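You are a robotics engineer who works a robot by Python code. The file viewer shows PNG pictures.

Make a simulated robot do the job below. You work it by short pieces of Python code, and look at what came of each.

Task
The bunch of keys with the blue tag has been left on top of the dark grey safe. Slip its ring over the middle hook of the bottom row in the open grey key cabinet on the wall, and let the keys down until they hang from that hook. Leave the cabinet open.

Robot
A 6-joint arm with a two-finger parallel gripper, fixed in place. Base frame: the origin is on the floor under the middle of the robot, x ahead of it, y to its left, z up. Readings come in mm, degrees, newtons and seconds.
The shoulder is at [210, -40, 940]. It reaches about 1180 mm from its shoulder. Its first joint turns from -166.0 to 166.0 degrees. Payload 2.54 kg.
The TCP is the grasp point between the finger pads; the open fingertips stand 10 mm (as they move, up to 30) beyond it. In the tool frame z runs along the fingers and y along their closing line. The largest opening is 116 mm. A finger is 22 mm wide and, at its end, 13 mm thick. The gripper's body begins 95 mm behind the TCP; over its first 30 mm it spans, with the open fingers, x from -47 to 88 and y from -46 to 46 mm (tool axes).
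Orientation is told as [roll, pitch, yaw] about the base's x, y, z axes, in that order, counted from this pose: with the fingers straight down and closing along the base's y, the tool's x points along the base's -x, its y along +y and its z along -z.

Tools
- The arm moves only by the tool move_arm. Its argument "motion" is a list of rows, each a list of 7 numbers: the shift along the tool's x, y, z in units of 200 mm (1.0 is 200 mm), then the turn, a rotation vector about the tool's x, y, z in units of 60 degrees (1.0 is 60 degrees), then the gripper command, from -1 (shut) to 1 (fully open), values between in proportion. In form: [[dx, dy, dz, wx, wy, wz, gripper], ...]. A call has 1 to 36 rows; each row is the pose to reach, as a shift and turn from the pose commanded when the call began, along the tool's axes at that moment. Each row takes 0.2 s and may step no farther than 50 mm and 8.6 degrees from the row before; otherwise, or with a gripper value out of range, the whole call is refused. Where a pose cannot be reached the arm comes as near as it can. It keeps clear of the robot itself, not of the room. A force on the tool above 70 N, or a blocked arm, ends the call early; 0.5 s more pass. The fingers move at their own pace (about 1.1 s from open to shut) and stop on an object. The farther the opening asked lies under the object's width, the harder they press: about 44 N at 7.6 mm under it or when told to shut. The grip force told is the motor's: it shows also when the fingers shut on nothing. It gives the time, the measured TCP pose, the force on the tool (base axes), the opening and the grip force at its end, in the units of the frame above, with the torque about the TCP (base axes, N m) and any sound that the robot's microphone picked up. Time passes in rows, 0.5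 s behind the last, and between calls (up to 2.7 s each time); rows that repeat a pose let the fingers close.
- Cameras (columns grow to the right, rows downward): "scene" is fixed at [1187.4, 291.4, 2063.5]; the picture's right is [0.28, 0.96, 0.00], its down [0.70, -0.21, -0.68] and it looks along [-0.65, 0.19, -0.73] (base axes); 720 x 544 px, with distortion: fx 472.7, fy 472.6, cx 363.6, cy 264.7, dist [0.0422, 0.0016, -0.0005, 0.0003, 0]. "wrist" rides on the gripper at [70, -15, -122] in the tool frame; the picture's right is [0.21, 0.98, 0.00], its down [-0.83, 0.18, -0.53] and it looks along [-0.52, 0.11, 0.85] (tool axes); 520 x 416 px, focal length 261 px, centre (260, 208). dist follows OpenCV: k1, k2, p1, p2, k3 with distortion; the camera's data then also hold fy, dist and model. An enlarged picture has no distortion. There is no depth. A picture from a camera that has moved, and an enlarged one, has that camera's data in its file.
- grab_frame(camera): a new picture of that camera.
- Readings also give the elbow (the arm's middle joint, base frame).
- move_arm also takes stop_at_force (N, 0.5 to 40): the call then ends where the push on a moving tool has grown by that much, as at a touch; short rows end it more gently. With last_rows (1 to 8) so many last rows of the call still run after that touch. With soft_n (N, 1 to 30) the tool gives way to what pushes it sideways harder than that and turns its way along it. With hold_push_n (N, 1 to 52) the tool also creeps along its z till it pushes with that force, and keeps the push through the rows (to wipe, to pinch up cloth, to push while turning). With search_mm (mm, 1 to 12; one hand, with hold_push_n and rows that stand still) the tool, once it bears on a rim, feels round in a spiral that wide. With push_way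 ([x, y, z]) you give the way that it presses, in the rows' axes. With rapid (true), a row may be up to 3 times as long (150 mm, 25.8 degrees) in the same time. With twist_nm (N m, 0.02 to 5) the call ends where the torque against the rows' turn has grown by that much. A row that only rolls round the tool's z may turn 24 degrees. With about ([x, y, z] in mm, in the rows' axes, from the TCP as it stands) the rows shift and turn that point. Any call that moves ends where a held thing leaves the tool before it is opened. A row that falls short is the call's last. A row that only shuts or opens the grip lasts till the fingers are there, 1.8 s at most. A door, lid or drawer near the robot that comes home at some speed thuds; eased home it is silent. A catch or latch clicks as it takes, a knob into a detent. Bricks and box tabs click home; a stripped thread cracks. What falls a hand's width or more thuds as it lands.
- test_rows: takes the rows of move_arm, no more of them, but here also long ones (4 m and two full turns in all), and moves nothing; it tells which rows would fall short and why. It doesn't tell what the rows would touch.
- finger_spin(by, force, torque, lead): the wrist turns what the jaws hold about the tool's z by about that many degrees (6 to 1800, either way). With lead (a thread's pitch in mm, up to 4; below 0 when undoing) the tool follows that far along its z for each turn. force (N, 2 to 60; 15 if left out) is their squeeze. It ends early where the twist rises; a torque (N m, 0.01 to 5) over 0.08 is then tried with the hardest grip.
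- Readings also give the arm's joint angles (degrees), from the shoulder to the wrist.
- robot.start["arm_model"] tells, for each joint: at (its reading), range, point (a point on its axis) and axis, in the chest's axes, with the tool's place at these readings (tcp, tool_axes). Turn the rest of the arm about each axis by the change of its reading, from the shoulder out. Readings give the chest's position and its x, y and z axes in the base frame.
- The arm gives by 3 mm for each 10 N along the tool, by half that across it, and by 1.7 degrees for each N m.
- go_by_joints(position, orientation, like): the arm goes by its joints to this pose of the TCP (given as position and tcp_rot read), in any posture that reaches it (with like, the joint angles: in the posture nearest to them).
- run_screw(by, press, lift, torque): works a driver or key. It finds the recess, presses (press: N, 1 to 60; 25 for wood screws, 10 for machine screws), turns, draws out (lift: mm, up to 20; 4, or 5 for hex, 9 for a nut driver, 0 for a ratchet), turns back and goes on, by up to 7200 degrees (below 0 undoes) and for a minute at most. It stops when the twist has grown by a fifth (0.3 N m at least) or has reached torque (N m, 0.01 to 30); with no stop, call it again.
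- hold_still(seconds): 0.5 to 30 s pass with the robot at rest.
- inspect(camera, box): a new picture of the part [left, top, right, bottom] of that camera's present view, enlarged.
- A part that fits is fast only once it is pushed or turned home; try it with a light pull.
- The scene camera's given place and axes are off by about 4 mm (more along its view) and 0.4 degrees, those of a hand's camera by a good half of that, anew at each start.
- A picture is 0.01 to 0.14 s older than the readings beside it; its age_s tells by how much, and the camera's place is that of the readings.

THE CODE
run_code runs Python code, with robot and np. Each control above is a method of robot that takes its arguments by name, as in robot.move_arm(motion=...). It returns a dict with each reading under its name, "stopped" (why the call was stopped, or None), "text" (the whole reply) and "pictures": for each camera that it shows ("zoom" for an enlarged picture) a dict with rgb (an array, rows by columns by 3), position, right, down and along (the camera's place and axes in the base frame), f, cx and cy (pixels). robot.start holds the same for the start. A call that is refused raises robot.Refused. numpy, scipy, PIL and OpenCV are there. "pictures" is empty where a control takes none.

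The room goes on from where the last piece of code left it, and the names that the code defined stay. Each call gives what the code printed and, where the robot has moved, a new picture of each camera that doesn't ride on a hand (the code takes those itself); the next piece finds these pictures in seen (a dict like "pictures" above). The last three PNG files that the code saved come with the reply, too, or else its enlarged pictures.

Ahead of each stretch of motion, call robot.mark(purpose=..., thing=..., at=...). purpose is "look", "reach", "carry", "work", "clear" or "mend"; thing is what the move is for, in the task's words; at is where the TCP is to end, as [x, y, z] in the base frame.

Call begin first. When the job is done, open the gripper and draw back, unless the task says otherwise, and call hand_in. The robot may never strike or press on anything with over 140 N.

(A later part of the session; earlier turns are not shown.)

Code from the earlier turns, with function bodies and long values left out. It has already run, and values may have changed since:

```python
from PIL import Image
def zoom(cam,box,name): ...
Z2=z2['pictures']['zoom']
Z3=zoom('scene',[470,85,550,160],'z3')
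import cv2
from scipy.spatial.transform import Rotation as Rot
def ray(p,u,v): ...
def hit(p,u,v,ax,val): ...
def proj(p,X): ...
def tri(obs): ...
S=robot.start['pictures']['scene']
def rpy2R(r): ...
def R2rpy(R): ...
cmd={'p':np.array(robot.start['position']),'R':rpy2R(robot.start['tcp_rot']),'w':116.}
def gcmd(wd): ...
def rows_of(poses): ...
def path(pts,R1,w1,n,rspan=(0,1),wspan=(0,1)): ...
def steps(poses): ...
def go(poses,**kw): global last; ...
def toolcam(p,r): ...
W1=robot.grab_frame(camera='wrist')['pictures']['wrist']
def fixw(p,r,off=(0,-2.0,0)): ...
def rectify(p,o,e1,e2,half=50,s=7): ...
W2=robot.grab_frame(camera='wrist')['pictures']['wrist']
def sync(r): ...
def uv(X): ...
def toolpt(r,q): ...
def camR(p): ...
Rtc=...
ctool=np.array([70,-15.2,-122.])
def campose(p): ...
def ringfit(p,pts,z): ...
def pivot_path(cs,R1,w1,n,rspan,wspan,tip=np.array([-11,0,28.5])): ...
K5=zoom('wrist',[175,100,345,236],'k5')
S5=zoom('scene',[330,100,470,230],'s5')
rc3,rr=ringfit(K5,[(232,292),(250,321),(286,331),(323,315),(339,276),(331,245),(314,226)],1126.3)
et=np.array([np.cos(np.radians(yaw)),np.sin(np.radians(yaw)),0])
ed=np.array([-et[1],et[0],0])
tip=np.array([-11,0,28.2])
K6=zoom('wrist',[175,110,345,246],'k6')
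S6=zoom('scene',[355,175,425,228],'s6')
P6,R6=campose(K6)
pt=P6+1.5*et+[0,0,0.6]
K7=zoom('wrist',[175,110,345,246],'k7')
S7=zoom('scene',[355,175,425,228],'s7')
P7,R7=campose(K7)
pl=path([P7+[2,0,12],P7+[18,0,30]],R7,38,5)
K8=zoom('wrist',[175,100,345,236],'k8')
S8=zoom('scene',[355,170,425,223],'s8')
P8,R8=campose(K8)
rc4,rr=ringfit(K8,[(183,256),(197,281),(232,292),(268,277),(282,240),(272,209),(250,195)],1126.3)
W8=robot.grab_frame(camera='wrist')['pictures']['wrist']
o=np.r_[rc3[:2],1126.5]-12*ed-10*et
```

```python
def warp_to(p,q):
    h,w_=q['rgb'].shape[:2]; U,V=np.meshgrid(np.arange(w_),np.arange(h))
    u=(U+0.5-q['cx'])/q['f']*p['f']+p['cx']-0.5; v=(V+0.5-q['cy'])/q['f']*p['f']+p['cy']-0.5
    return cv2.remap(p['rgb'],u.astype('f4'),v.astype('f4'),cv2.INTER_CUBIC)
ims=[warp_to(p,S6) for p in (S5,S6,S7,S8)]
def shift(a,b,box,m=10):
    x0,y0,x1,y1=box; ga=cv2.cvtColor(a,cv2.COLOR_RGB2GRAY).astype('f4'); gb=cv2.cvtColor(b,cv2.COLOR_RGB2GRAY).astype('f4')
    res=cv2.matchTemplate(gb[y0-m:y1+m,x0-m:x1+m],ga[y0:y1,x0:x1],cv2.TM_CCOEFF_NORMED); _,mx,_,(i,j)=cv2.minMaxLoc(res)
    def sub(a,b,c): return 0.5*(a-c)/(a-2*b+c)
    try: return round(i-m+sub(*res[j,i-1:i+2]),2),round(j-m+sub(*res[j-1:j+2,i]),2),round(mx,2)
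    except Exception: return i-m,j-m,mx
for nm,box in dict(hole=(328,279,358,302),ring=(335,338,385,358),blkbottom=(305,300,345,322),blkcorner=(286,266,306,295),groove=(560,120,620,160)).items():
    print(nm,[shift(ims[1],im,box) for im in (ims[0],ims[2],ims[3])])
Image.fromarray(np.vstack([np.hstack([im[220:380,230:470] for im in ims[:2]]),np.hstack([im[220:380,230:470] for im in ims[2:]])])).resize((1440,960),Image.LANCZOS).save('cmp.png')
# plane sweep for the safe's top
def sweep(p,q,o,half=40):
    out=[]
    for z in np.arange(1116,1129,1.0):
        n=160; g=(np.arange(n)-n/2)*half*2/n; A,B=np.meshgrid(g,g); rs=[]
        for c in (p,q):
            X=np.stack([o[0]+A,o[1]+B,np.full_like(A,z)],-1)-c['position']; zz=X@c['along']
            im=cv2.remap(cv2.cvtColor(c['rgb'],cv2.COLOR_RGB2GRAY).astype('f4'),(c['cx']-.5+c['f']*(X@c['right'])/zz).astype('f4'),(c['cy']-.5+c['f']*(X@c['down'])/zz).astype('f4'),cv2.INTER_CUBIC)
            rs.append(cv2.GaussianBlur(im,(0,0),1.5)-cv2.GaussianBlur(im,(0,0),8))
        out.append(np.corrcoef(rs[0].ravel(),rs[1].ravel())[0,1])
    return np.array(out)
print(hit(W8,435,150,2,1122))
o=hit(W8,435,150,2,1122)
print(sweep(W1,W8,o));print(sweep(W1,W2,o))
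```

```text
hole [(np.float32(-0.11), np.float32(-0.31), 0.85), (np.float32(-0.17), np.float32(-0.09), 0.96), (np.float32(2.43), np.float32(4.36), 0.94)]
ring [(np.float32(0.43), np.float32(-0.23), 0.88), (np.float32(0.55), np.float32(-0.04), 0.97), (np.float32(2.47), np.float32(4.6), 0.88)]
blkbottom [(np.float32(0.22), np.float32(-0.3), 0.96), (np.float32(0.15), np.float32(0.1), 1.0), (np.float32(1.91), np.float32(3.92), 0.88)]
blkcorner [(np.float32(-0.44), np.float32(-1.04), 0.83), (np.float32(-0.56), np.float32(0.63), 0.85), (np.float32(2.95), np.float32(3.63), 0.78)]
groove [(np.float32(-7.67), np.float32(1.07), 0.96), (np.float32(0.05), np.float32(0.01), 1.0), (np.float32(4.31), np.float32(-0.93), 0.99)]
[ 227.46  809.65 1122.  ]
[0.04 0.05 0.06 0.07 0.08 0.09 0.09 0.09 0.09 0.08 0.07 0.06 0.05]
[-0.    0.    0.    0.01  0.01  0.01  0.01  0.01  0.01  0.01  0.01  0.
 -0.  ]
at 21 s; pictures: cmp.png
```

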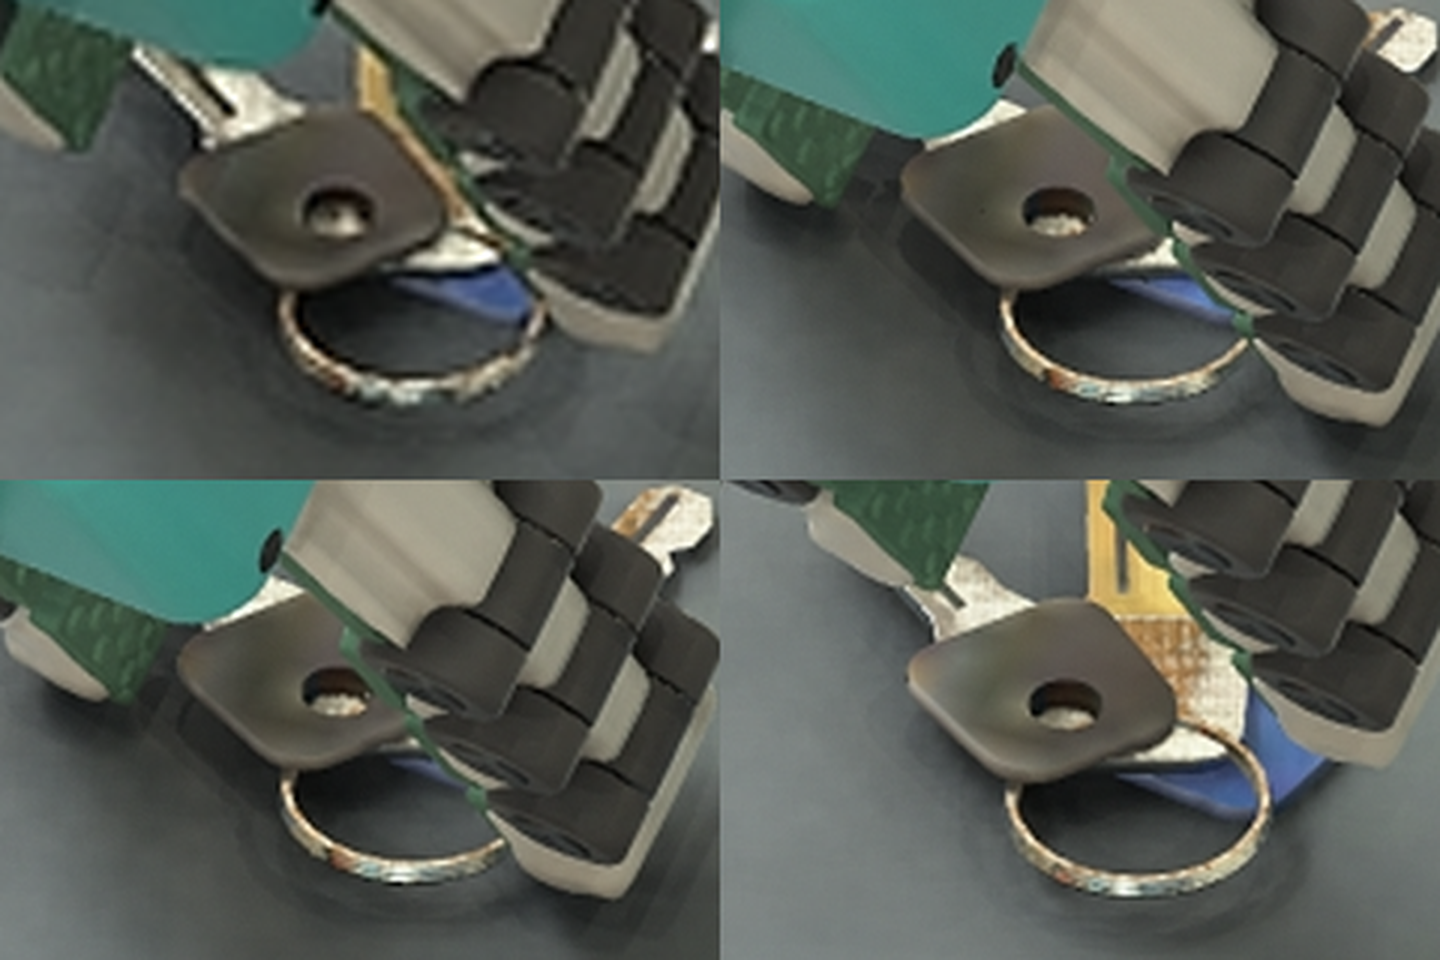

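```python
K8b=zoom('wrist',[180,100,280,180],'k8b')
g0,g1=hit(K8,50,100,2,1129.7),hit(K8,113,152,2,1129.7)
ea=(g1-g0)/np.linalg.norm(g1-g0); print('groove az',np.degrees(np.arctan2(ea[1],ea[0])))
m0,m1=hit(K8,182,124,2,1127),hit(K8,149,37,2,1127); e=(m0-m1); print('middle az',np.degrees(np.arctan2(e[1],e[0])))
eb=np.array([-ea[1],ea[0],0])
Image.fromarray(rectify(K8,np.r_[rc4[:2],1129.5]-30*ea,eb,ea,half=40,s=10)).save('rect.png')
```

```text
groove az 12.097776858435767
middle az -18.034966724459508
at 21 s; pictures: k8b.png, rect.png
```

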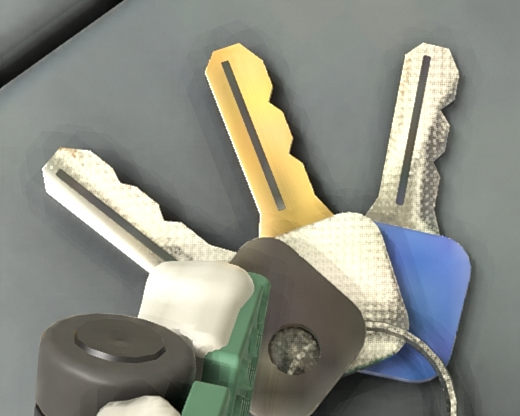

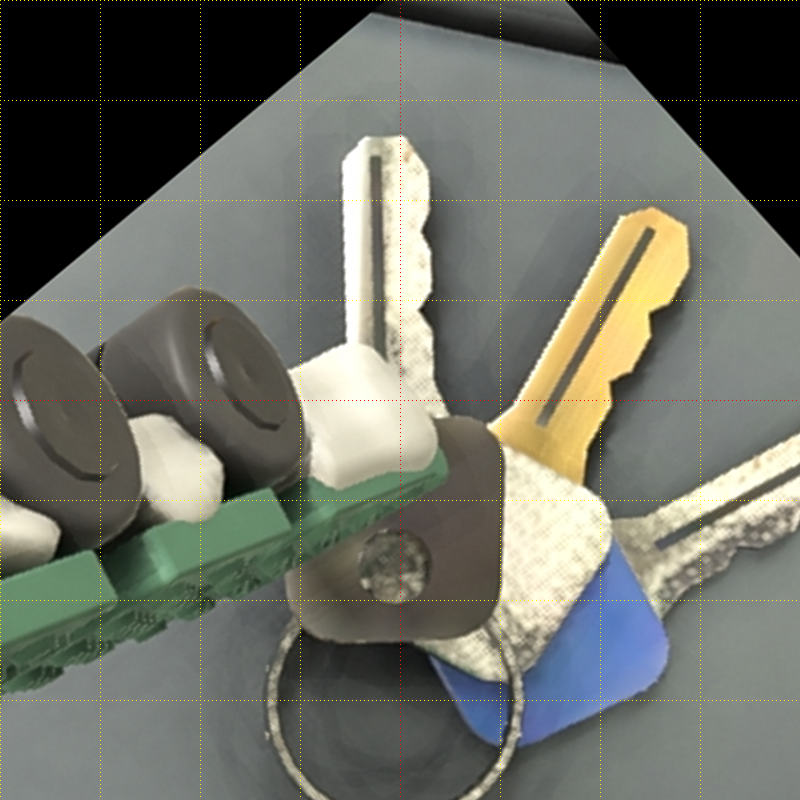

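```python
ya=13.2; ea=np.array([np.cos(np.radians(ya)),np.sin(np.radians(ya)),0]); eb=np.array([-ea[1],ea[0],0])
bl=hit(K8,50,100,2,1129.7)*0+np.r_[rc4[:2],1121.25]-47.5*np.array([np.cos(np.radians(12.1)),np.sin(np.radians(12.1)),0])-1.2*eb
Rg3=rpy2R([0,35,ya]); tip3=np.array([-11,0,29.5])
cmd['p'],cmd['R']=P8.copy(),R8
hov=bl+[0,0,11.5]+2*ea-1.5*eb
pl=pivot_path([[136,660,1137],hov],Rg3,15,11,(0,0.9),(0,0.5),tip3)
pl=[(p,R,15 if i>=2 else (30,22)[i]) for i,(p,R,wd) in enumerate(pl)]
print(steps(pl))
S5c=dict(S5)
print('camera in S5 then',proj(S5,K5['position']))
for p,R,wd in pl: print(p+R@tip3,R2rpy(R),wd,'wrist',p-R[:,2]*245,'cam px',proj(S5,p+R@ctool))
print(robot.test_rows(motion=rows_of(pl))['text'])
```

```text
(np.float64(6.6707879016549265), np.float64(8.310234480236959))
camera in S5 then [261.43 254.02]
[ 158.5   662.35 1148.88] [ -0.09  35.95 -45.82] 30 wrist [ 264.92  553.49 1377.57] cam px [269.76 242.56]
[ 154.87  661.98 1146.56] [ -0.04  35.87 -40.72] 22 wrist [ 270.15  562.99 1375.43] cam px [269.35 244.22]
[ 150.18  661.49 1143.7 ] [  0.02  35.78 -34.2 ] 15 wrist [ 275.48  576.23 1372.84] cam px [269.17 245.99]
[ 144.67  660.91 1140.68] [  0.07  35.66 -26.67] 15 wrist [ 279.52  592.8  1370.13] cam px [269.35 247.33]
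[ 138.55  660.27 1137.93] [  0.1   35.52 -18.54] 15 wrist [ 281.12  611.93 1367.73] cam px [269.94 247.62]
[ 132.04  659.58 1135.83] [  0.11  35.38 -10.23] 15 wrist [ 279.54  632.42 1366.  ] cam px [270.81 246.37]
[ 125.46  658.88 1134.47] [ 0.09 35.25 -2.13] 15 wrist [ 274.77  652.87 1364.99] cam px [271.85 243.66]
[ 119.23  658.21 1133.66] [ 0.06 35.12  5.34] 15 wrist [ 267.54  671.81 1364.5 ] cam px [272.89 240.09]
[ 113.76  657.63 1133.19] [ 0.01 35.02 11.8 ] 15 wrist [ 259.15  687.95 1364.3 ] cam px [273.82 236.35]
[ 109.46  657.16 1132.91] [ 0.  35.  13.2] 15 wrist [ 253.97  691.06 1364.08] cam px [272.08 233.18]
[ 106.7   656.87 1132.75] [ 0.  35.  13.2] 15 wrist [ 251.21  690.76 1363.92] cam px [270.37 231.13]
every row is in reach
at 21 s; pictures: scene
```

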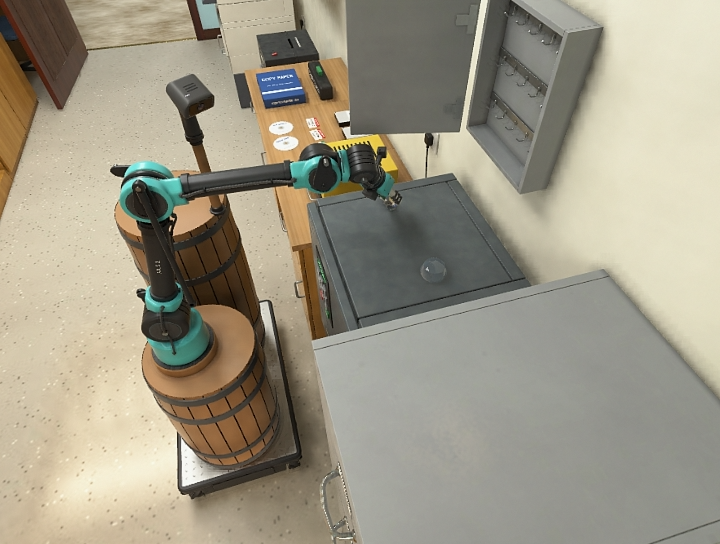

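```python
pl=[(p+[0,0,1.0],R,wd) for p,R,wd in pl]
robot.mark(purpose='mend',thing='bunch of keys with the blue tag',at=[float(x) for x in pl[-1][0]])
r9=go(pl)
K9=zoom('wrist',[195,125,365,261],'k9')
S9=zoom('scene',[330,100,470,230],'s9')
P9,R9=campose(K9); print(P9,R2rpy(R9),P9+R9@tip3)
Image.fromarray(rectify(K9,np.r_[bl[:2],1129.5],eb,ea,half=40,s=10)).save('rect.png')
```

```text
t: 23.9
position: [114.9, 659.2, 1164.4]
tcp_rot: [0.2, 34.9, 13.0]
force: [-0.9, 0.2, 0.5]
wrist_torque: [0.0, 0.0, -0.01]
gripper_width: 14.7
grip_force: 0.1
joint angles: [-86.8, 32.1, 0.0, 82.9, 33.8, 98.9, 76.5]
elbow: [222.5, 196.3, 1314.8]
joints allow a turn about the tool's z of: [90.0, -240.0]
chest position: [210.1, 1.1, 939.0]
chest axes: [[1.0, 0.0, -0.0004], [0.0, 1.0, -0.0018], [0.0004, 0.0018, 1.0]]
[ 114.94  658.72 1163.04] [ 0.2  34.94 13.01] [ 107.24  657.04 1132.56]
at 24 s; pictures: scene, k9.png, s9.png, rect.png
```

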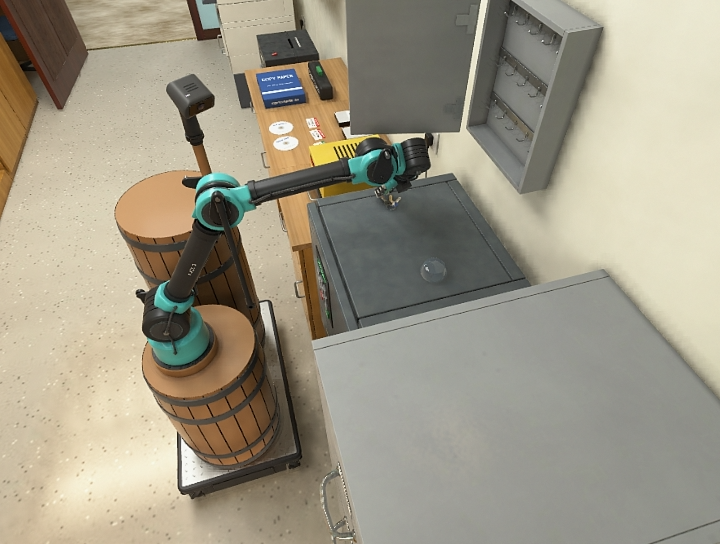

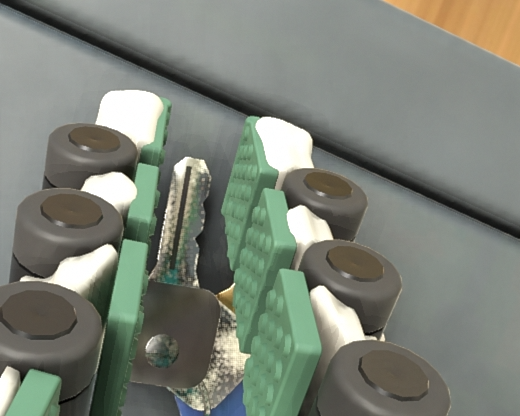

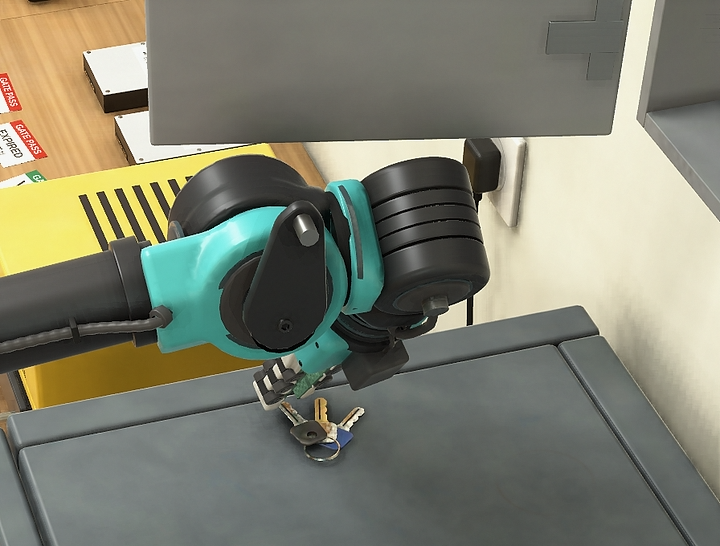

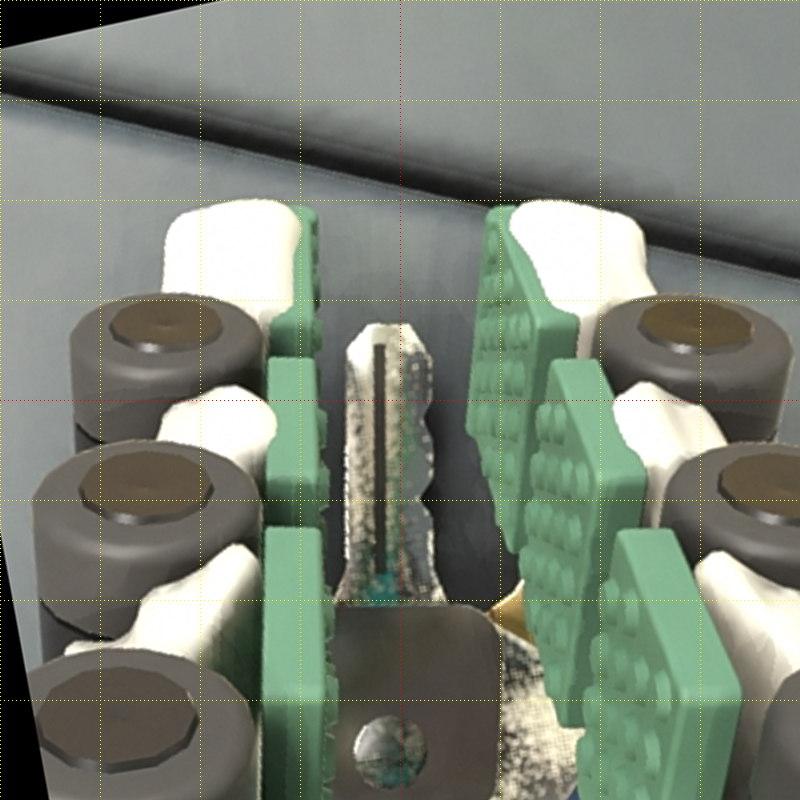

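```python
cmd['p'],cmd['R']=P9.copy(),R9
cor=bl+1.1*ea-2.7*eb
Rg3=rpy2R([0,35,ya])
pl=[(cor+[0,0,dz]-Rg3@tip3,Rg3,15) for dz in (9,6,3.5,1.5,0,-1.5,-3,-4)]
robot.mark(purpose='mend',thing='bunch of keys with the blue tag',at=[float(x) for x in cor-Rg3@tip3])
r10=go(pl,stop_at_force=2.5)
K10=zoom('wrist',[195,125,365,261],'k10')
S10=zoom('scene',[355,175,425,228],'s10')
P10,R10=campose(K10); c10=P10+R10@tip3; print(P10,R2rpy(R10),c10,(c10-bl)@ea,(c10-bl)@eb)
Image.fromarray(rectify(K10,np.r_[bl[:2],1129.5],eb,ea,half=40,s=10)).save('rect.png')
```

```text
t: 26.1
position: [113.8, 657.1, 1149.9]
tcp_rot: [0.1, 34.9, 13.4]
force: [-1.1, -1.1, 2.0]
wrist_torque: [-0.03, 0.04, -0.03]
gripper_width: 14.7
grip_force: 0.1
joint angles: [-86.8, 31.8, 0.0, 85.0, 33.9, 99.2, 76.2]
elbow: [223.6, 197.3, 1321.7]
joints allow a turn about the tool's z of: [90.0, -240.0]
chest position: [210.1, 1.0, 939.0]
chest axes: [[1.0, 0.0, -0.0004], [0.0, 1.0, -0.0017], [0.0004, 0.0017, 1.0]]
stopped in row 8: the force on the tool changed by as much as was asked; the commanded pose now lies on the row's line, as far along as the tool got
[ 113.54  657.48 1149.85] [ 0.17 34.98 13.54] [ 105.83  655.72 1119.37] 0.8931164380732786 -2.4233081926171094
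at 26 s; pictures: scene, k10.png, s10.png, rect.png
```

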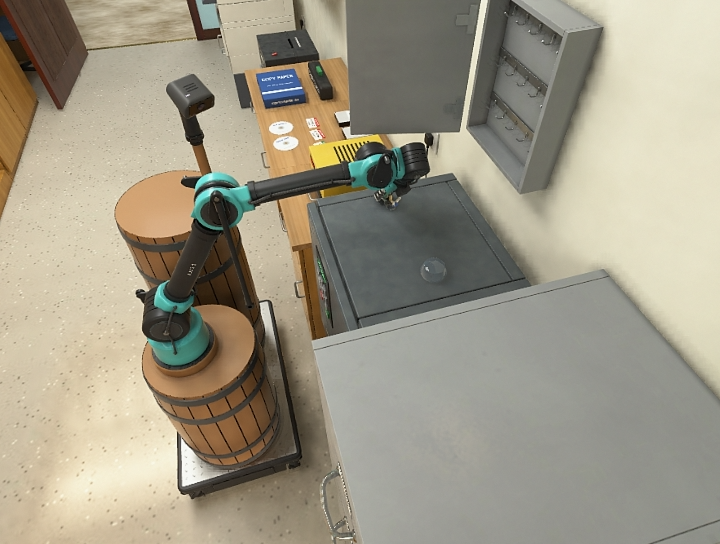

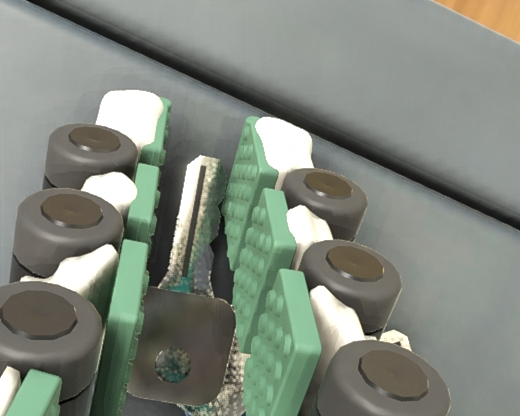

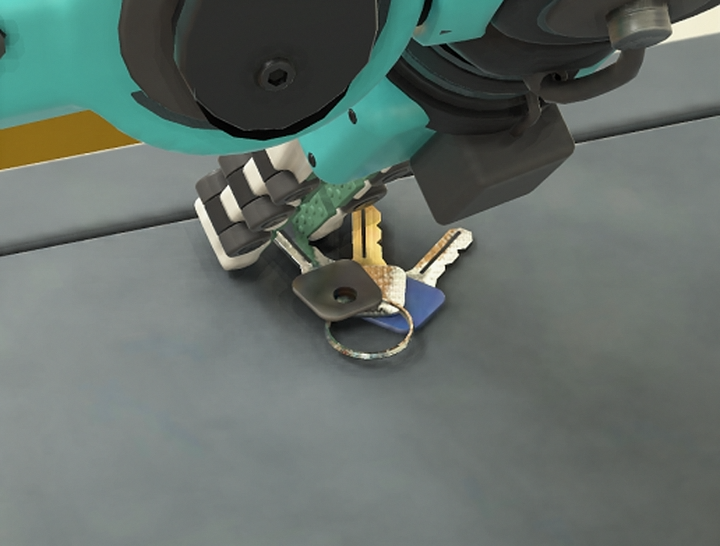

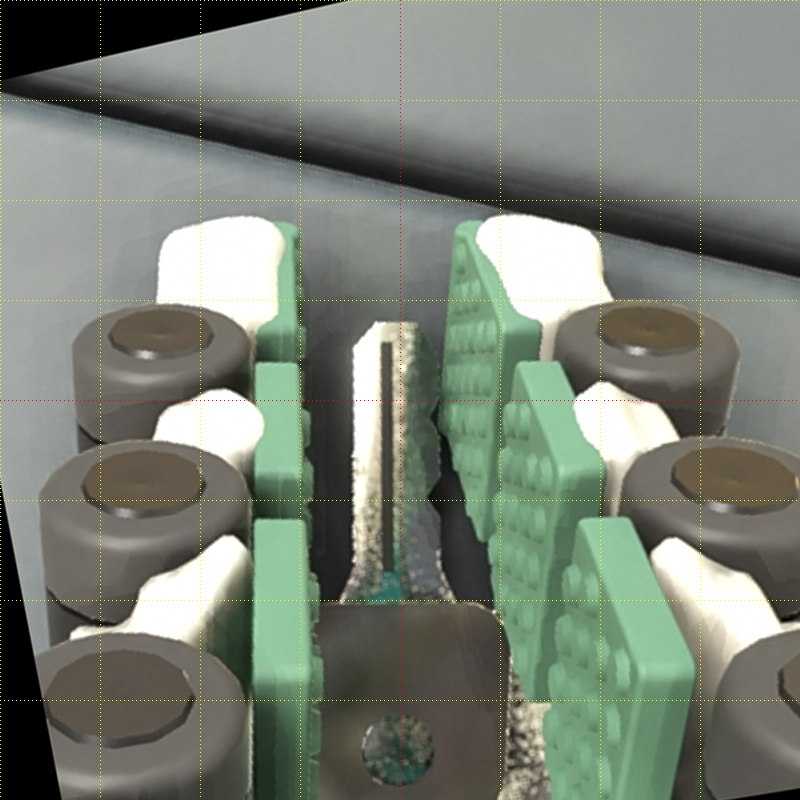

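```python
cmd['p'],cmd['R']=P10.copy(),R10
pt=P10+2.0*eb+[0,0,0.7]
robot.mark(purpose='mend',thing='bunch of keys with the blue tag',at=[float(x) for x in pt])
r11=go([(pt,R10,5)]*5)
K11=zoom('wrist',[195,125,365,261],'k11')
S11=zoom('scene',[355,175,425,228],'s11')
P11,R11=campose(K11); c11=P11+R11@tip3; print(P11,R2rpy(R11),c11,(c11-bl)@ea,(c11-bl)@eb)
Image.fromarray(rectify(K11,np.r_[bl[:2],1129.5],eb,ea,half=40,s=10)).save('rect.png')
```

```text
t: 27.2
position: [112.7, 658.0, 1150.3]
tcp_rot: [0.0, 35.1, 13.4]
force: [-1.1, -0.5, 1.7]
mean force: [-0.01, -0.15, 0.18]
wrist_torque: [0.0, 0.01, 0.0]
gripper_width: 8.9
grip_force: 32.2
joint angles: [-86.9, 32.1, 0.0, 84.8, 33.9, 99.3, 76.3]
elbow: [224.0, 197.4, 1320.5]
joints allow a turn about the tool's z of: [90.0, -240.0]
chest position: [210.1, 1.0, 939.0]
chest axes: [[1.0, 0.0, -0.0004], [0.0, 1.0, -0.0017], [0.0004, 0.0017, 1.0]]
[ 114.    659.22 1150.23] [ 0.01 35.07 13.48] [ 106.27  657.38 1119.77] 1.7004589007786424 -0.9047955362721514
at 27 s; pictures: scene, k11.png, s11.png, rect.png
```

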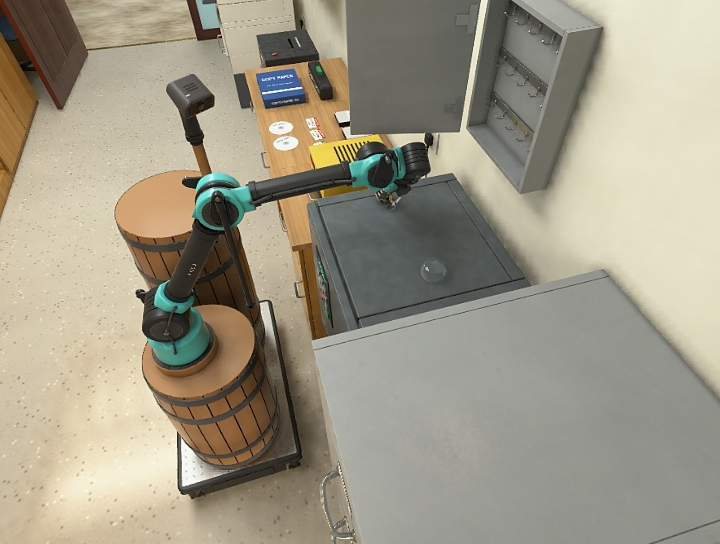

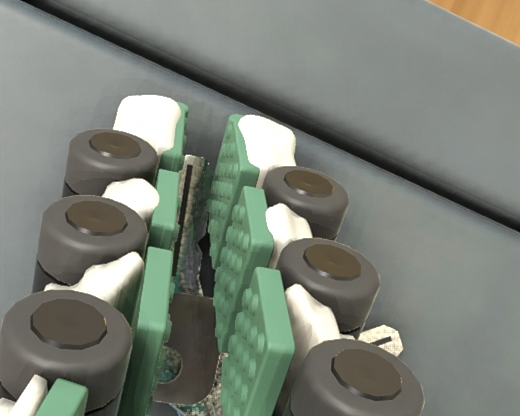

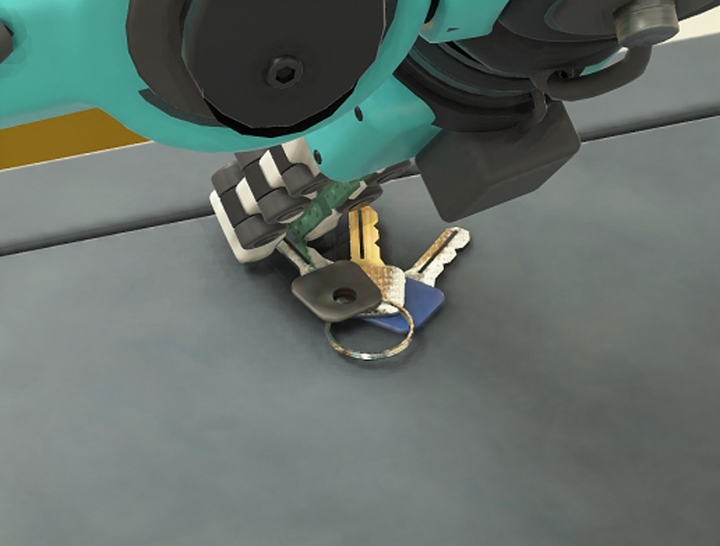

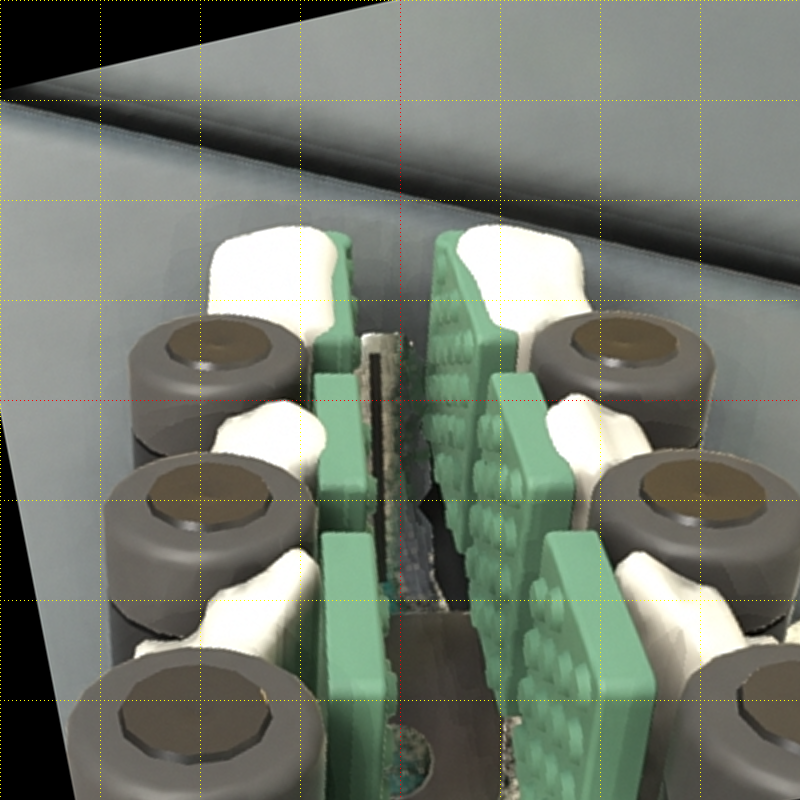

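```python
cmd['p'],cmd['R']=P11.copy(),R11
pl=path([P11+[3,0,9],P11+[25,0,22]],R11,5,5)
for p,R,wd in pl: print(p-P11)
robot.mark(purpose='carry',thing='bunch of keys with the blue tag',at=[float(x) for x in pl[-1][0]])
r12=go(pl)
K12=zoom('wrist',[195,125,365,261],'k12')
S12=zoom('scene',[355,175,425,228],'s12')
P12,R12=campose(K12); print(P12,R2rpy(R12))
W12=zoom('wrist',[130,120,390,328],'w12')
```

```text
[1.26 0.   4.79]
[ 4.86  0.   11.64]
[11.96  0.   16.97]
[19.93  0.   20.29]
[25.  0. 22.]
t: 28.7
position: [140.5, 658.4, 1173.7]
tcp_rot: [0.0, 35.1, 13.3]
force: [-0.4, 0.1, -0.3]
wrist_torque: [0.01, -0.02, 0.0]
gripper_width: 8.5
grip_force: 31.6
joint angles: [-84.8, 32.8, 0.0, 81.1, 33.7, 100.5, 74.6]
elbow: [233.0, 200.2, 1312.3]
joints allow a turn about the tool's z of: [90.0, -240.0]
chest position: [210.1, 1.1, 939.0]
chest axes: [[1.0, 0.0001, -0.0005], [-0.0001, 1.0, -0.0018], [0.0005, 0.0018, 1.0]]
[ 139.89  658.9  1172.82] [-0.02 35.04 13.4 ]
at 29 s; pictures: scene, k12.png, s12.png, w12.png
```

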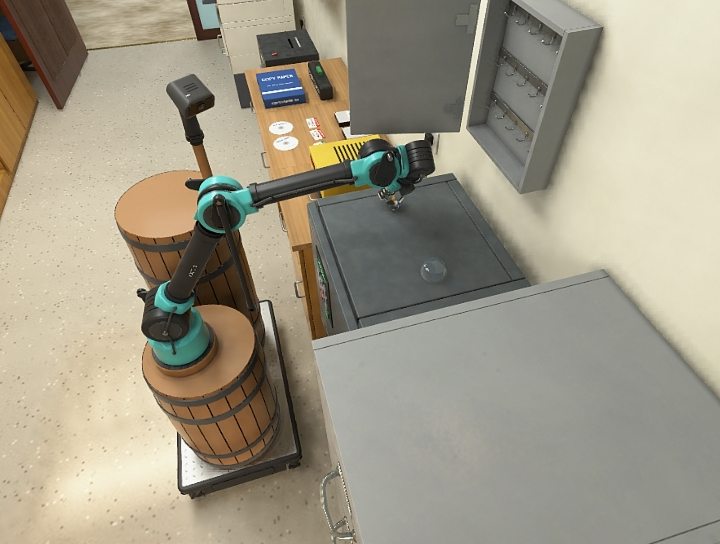

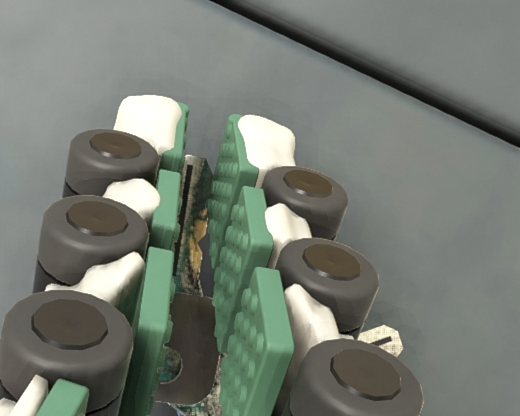

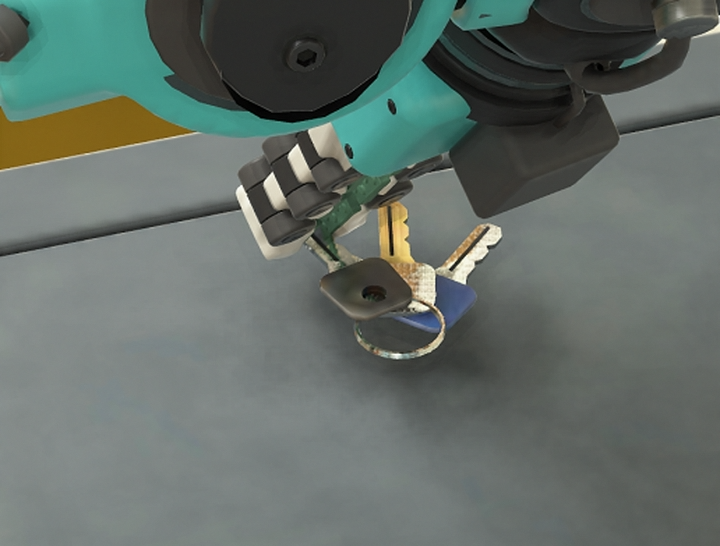

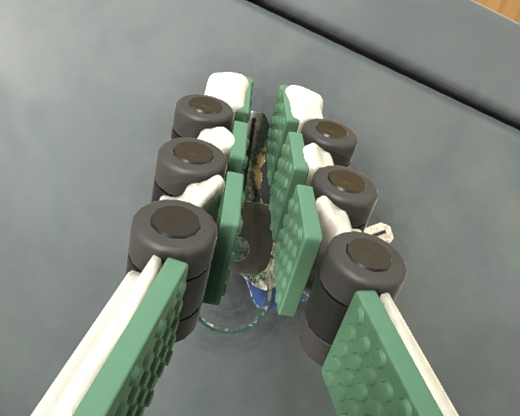

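```python
np.set_printoptions(precision=1,suppress=True)
# ring in the tool frame: same height over the pad corner as on the table
zr=1126.3-1.0+(P12[2]-P11[2])
X=np.array([hit(W12,u,v,2,zr) for u,v in [(201,319),(212,328),(228,332),(245,329),(259,319),(268,305),(271,291)]])
from scipy.optimize import least_squares
s=least_squares(lambda c:np.linalg.norm(X[:,:2]-c,axis=1)-12.65,X[:,:2].mean(0)-8*ea[:2]); rcw=np.r_[s.x,zr]
print('ring',rcw,s.fun,'expected',rc4+(P12-P11))
ring_t=R12.T@(rcw-P12); print('ring in tool',ring_t)
ya2=13.4; a_w=np.array([np.cos(np.radians(ya2)),np.sin(np.radians(ya2)),0])
B_t=R12.T@np.array([a_w,np.cross([0,0,1],a_w),[0,0,1]]).T   # columns a,b,n in the tool frame
def Rfinal(rho,tilt,yawd):
    a_=np.array([-np.sin(np.radians(rho)),0,np.cos(np.radians(rho))]); n_=np.array([0,-1.,0])
    M=np.array([a_,np.cross(n_,a_),n_]).T
    return Rot.from_euler('z',yawd,degrees=True).as_matrix()@Rot.from_euler('x',-tilt,degrees=True).as_matrix()@M@B_t.T
off=np.array([-1,-15,0.])
for wy in (970,990):
    rt=hit(Z3,405,264,1,wy-12); xr=hit(Z2,530,79,1,wy)[0]; fy=hit(Z2,309,528,0,xr)[1]; zb=hit(Z2,161,347,1,fy)[2]
    print(wy,'tip',hit(Z3,331,307,0,rt[0])+off,'bottom',hit(Z3,364,323,0,rt[0])+off,'floor front',hit(Z3,58,302,1,fy)+off,'floor back',hit(Z3,191,278,0,hit(Z3,58,302,1,fy)[0])+off,'door',hit(S,460,131,2,zb)+off,hit(S,351,134,2,zb)+off)
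cmd['p'],cmd['R']=P12.copy(),R12
Rf=Rfinal(27,15,8); print('tool z',Rf[:,2]*100,'n',(Rf@B_t)[:,2]*100,'angle',np.degrees(Rot.from_matrix(R12.T@Rf).magnitude()))
hook0=np.array([262,922,1415.])
ringA=hook0+[25,-150,-75]; PA=ringA-Rf@ring_t
pl=path([P12+[75,15,35],PA],Rf,5,19,rspan=(0.05,1)); print(steps(pl))
for p,R,wd in pl[::2]: print(p,'wrist',p-245*R[:,2],'cam',p+R@ctool,'ring',p+R@ring_t)
print(robot.test_rows(motion=rows_of(pl))['text'])
def camat(P,R):
    M=R@Rtc; return dict(position=P+R@ctool,right=M[:,0],down=M[:,1],along=M[:,2],f=260.7,cx=260,cy=208)
Wf=robot.grab_frame(camera='wrist')['pictures']['wrist']; im=Wf['rgb'].copy()
c=camat(PA,Rf)
for i in range(-2,3):
  for j in range(3):
    u,v=proj(c,hook0+[54*i,0,112*j]); cv2.circle(im,(int(u),int(v)),4,(255,0,0) if (i,j)==(0,0) else (255,255,0),-1)
for X in ([136,866,1342],[64,571,1342],[100,720,1342]):
    u,v=proj(c,X); print(u,v); cv2.circle(im,(int(u),int(v)),4,(0,0,255),-1)
Image.fromarray(im).save('pred.png')
```

```text
ring [ 178.9  669.5 1147.9] [-0.1  0.1  0.   0.  -0.1 -0.   0.1] expected [ 176.5  668.7 1148.9]
ring in tool [-47.4   1.3  -2.8]
970 tip [ 268.8  917.9 1420.6] bottom [ 268.8  932.7 1411.8] floor front [ 137.9  888.4 1351.7] floor back [ 137.9  944.  1352.5] door [ 136.2  866.3 1341.7] [  63.6  570.7 1341.7]
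990 tip [ 241.3  937.1 1401.3] bottom [ 241.3  952.4 1392.2] floor front [ 107.   906.5 1330.7] floor back [ 107.   963.7 1331.6] door [ 105.2  883.7 1320.4] [  30.5  579.4 1320.4]
tool z [ 16.7  68.8 -70.6] n [ 13.4 -95.7  25.9] angle 127.03419661691956
(np.float64(16.527455071649246), np.float64(9.318888894788637))
[ 145.3  659.7 1174.9] wrist [ 282.1  692.3 1375.5] cam [ 161.2  647.9 1315. ] ring [ 184.2  670.3 1150. ]
[ 162.2  662.2 1181.8] wrist [ 284.5  695.  1391.5] cam [ 171.3  644.1 1321.8] ring [ 201.5  677.3 1159.8]
[ 185.3  666.2 1191.9] wrist [ 275.2  693.7 1418.1] cam [ 181.8  633.1 1329.4] ring [ 223.3  690.3 1176.8]
[ 211.   672.7 1205.4] wrist [ 262.3  684.  1444.8] cam [ 197.   619.7 1335.9] ring [ 244.4  705.9 1199.6]
[ 235.9  682.6 1223.1] wrist [ 248.7  666.  1467.2] cam [ 216.9  607.4 1341.5] ring [ 260.8  722.8 1227.3]
[ 258.1  695.5 1243.9] wrist [ 239.4  642.2 1482.3] cam [ 241.3  599.6 1346.5] ring [ 271.4  739.  1257.5]
[ 276.9  709.9 1265.6] wrist [ 238.7  617.3 1489.2] cam [ 269.   597.8 1351.6] ring [ 277.8  752.5 1286.5]
[ 292.2  723.6 1285.8] wrist [ 246.6  596.  1490. ] cam [ 297.   601.4 1356.9] ring [ 281.8  762.4 1311.1]
[ 303.8  734.7 1302. ] wrist [ 259.2  581.2 1487.7] cam [ 321.   607.9 1362.2] ring [ 284.8  768.7 1329.3]
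[ 310.9  741.8 1312.3] wrist [ 270.1  573.1 1485.2] cam [ 336.7  613.5 1366.1] ring [ 287.  772. 1340.]
every row is in reach
321.90714712846943 346.01403079508134
2627.864105451726 1717.6990067921745
512.0881143235436 459.21165505743227
at 29 s; pictures: scene, pred.png
```

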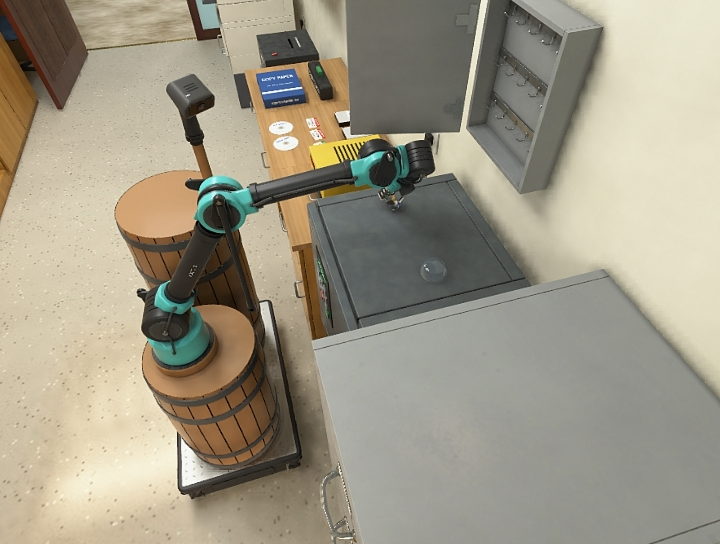

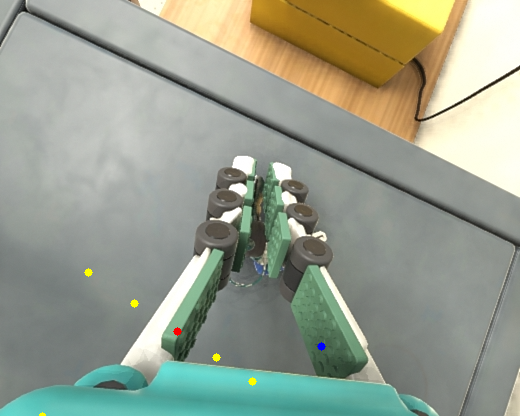

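```python
Rf=Rfinal(25,15,8)
def place_for(px,dy):
    def f(q): return proj(camat(hook0+[q[0],dy,q[1]]-Rf@ring_t,Rf),hook0)-px
    q=least_squares(f,[0,-50]).x; return hook0+[q[0],dy,q[1]]
ringA=place_for(np.array([243,322]),-140); PA=ringA-Rf@ring_t; print('ringA',ringA)
pl=path([P12+[85,15,40],PA],Rf,5,22,rspan=(0.05,1)); print(steps(pl))
wx=[(p-245*R[:,2]) for p,R,wd in pl]
for (p,R,wd),W in list(zip(pl,wx))[::2]: print(p,'wrist',W)
print(robot.test_rows(motion=rows_of(pl))['text'])
```

```text
ringA [ 338.6  782.  1384.1]
(np.float64(18.286862383199487), np.float64(7.944772494151604))
[ 145.6  659.7 1175.1] wrist [ 282.4  692.3 1375.7]
[ 162.9  662.1 1182.3] wrist [ 290.9  694.8 1388.7]
[ 186.6  665.7 1192.7] wrist [ 289.3  695.4 1413.2]
[ 214.   671.2 1206.5] wrist [ 285.8  690.7 1439.9]
[ 242.1  679.2 1224.3] wrist [ 280.7  680.  1466.2]
[ 268.8  690.  1245.9] wrist [ 276.3  663.9 1489.3]
[ 293.1  702.9 1269.8] wrist [ 275.9  644.5 1507.2]
[ 314.6  716.5 1294.4] wrist [ 281.4  624.7 1519.1]
[ 332.8  729.5 1317.4] wrist [ 292.5  607.4 1526. ]
[ 347.4  740.6 1336.9] wrist [ 306.7  594.5 1529.2]
[ 357.9  748.8 1351.1] wrist [ 319.9  586.3 1530.5]
every row is in reach
at 29 s; pictures: scene
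```

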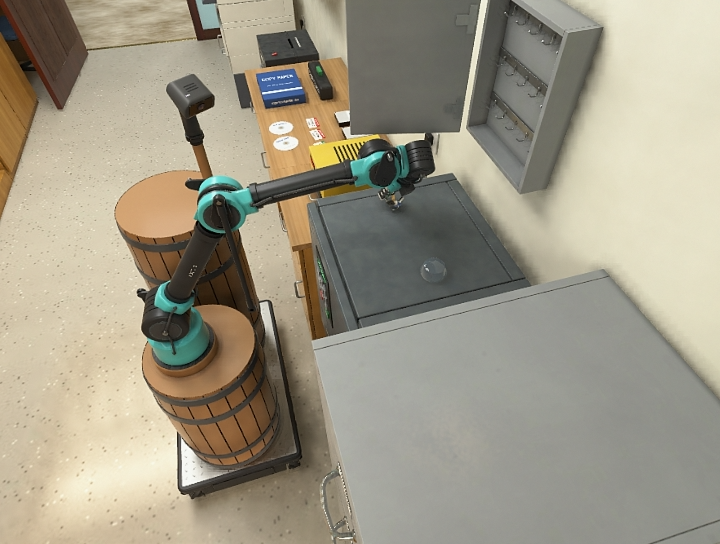

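```python
ringA=place_for(np.array([140,272]),-140); PA=ringA-Rf@ring_t; print('ringA',ringA)
pl=path([P12+[70,15,38],PA],Rf,5,21,rspan=(0.05,1)); print(steps(pl))
wx=[(p-245*R[:,2]) for p,R,wd in pl]
for (p,R,wd),W in list(zip(pl,wx))[::2]: print(p,'wrist',W)
print(robot.test_rows(motion=rows_of(pl))['text'])
```

```text
ringA [ 214.1  782.  1369.7]
(np.float64(14.482715864216598), np.float64(8.335362594204238))
[ 144.7  659.5 1174.8] wrist [ 281.6  692.2 1375.4]
[ 159.6  661.6 1181.1] wrist [ 286.   694.3 1388.4]
[ 179.3  664.9 1190.3] wrist [ 278.6  693.7 1412.4]
[ 200.3  670.2 1202.9] wrist [ 266.6  687.2 1438.1]
[ 218.   678.6 1219.9] wrist [ 249.6  674.2 1462.9]
[ 229.7  690.4 1241.4] wrist [ 230.   656.2 1484. ]
[ 235.9  704.6 1265.5] wrist [ 212.7  635.8 1499.5]
[ 238.1  719.4 1289.9] wrist [ 201.4  616.3 1509.1]
[ 238.1  733.2 1312.1] wrist [ 196.9  600.6 1514. ]
[ 237.4  744.3 1329.9] wrist [ 197.7  589.8 1515.9]
[ 236.8  751.4 1341.3] wrist [ 200.2  584.  1516.4]
every row is in reach
at 29 s; pictures: scene
```

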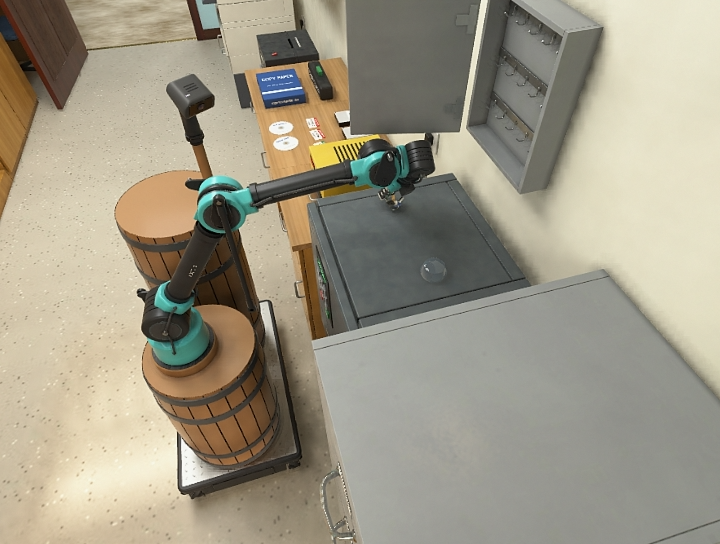

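```python
ringA=np.array([226,782,1360.]); PA=ringA-Rf@ring_t; print(proj(camat(PA,Rf),hook0))
pl=path([P12+[72,15,36],PA],Rf,5,21,rspan=(0.05,1)); print(steps(pl))
robot.mark(purpose='carry',thing='bunch of keys with the blue tag',at=[float(x) for x in PA])
r13=go(pl)
W13=robot.grab_frame(camera='wrist')['pictures']['wrist']; Image.fromarray(W13['rgb']).resize((1040,832),Image.LANCZOS).save('w13.png')
P13,R13=campose(W13); print(P13,R2rpy(R13),PA,R2rpy(Rf))
K13=zoom('wrist',[195,125,365,261],'k13')
S13=zoom('scene',[400,80,540,185],'s13')
```

```text
[143.6 286.8]
(np.float64(14.203260808492058), np.float64(8.335362594204238))
t: 33.2
position: [247.6, 753.6, 1331.8]
tcp_rot: [-29.8, -34.2, 122.9]
force: [0.2, -0.9, -0.9]
wrist_torque: [-0.03, 0.0, 0.0]
gripper_width: 8.5
grip_force: 31.1
joint angles: [-90.0, 21.1, 0.0, 67.0, -12.0, 47.1, -18.8]
elbow: [211.7, 121.7, 1356.4]
joints allow a turn about the tool's z of: [190.0, -150.0]
chest position: [210.1, 0.7, 939.0]
chest axes: [[1.0, 0.0, -0.0004], [0.0, 1.0, -0.0014], [0.0004, 0.0014, 1.0]]
[ 247.9  753.4 1331.4] [-29.9 -34.2 122.9] [ 248.7  751.4 1331.6] [-29.7 -34.6 122.9]
at 33 s; pictures: scene, w13.png, k13.png, s13.png
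```

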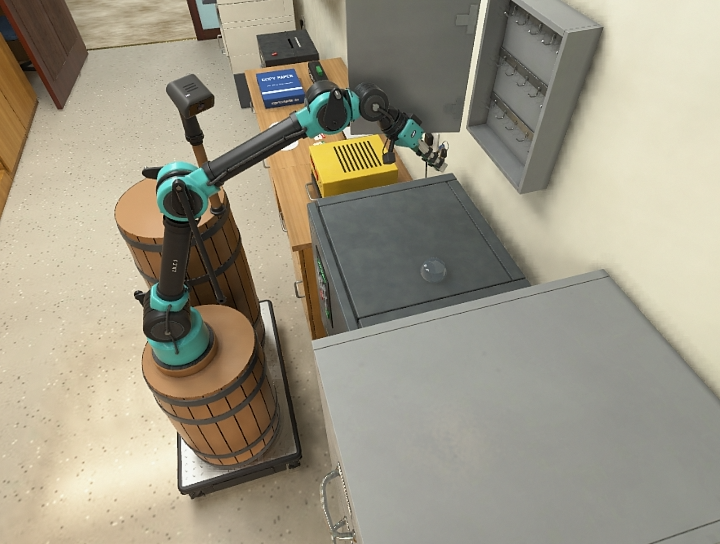

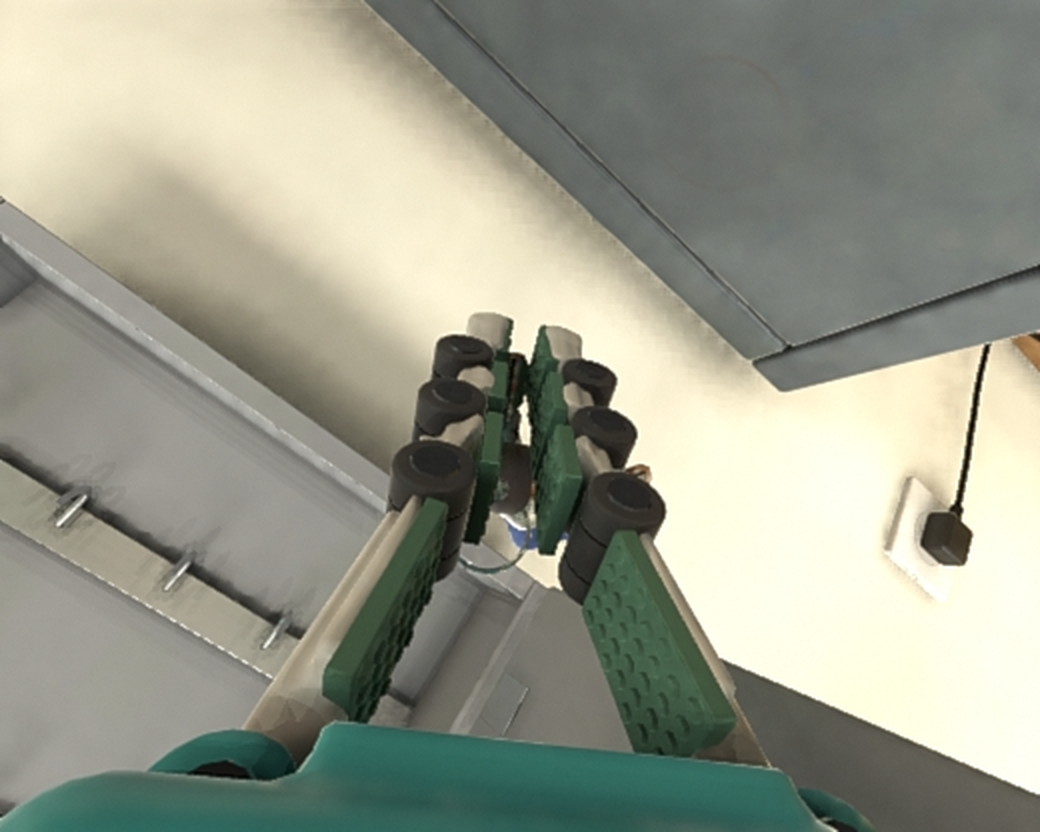

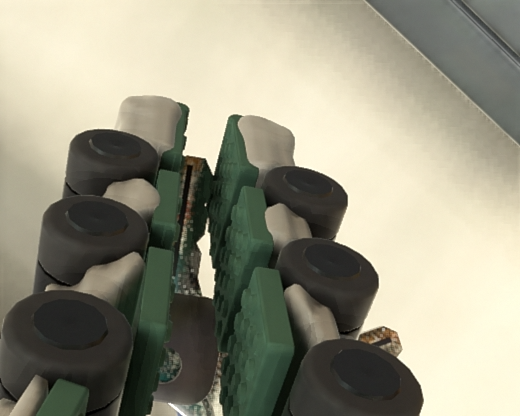

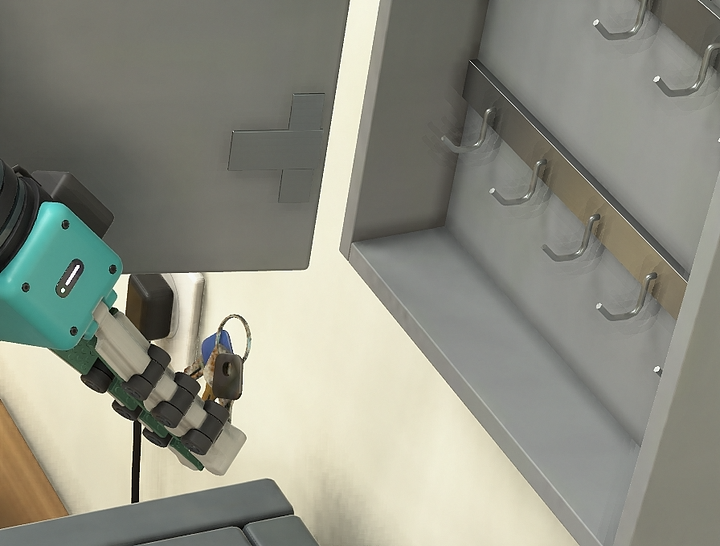

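```python
H13=zoom('wrist',[10,225,170,353],'h13')
Rg13=zoom('wrist',[205,240,295,312],'rg13')
S13b=zoom('scene',[425,125,475,175],'s13b')
```

```text
at 33 s; pictures: h13.png, rg13.png, s13b.png
```

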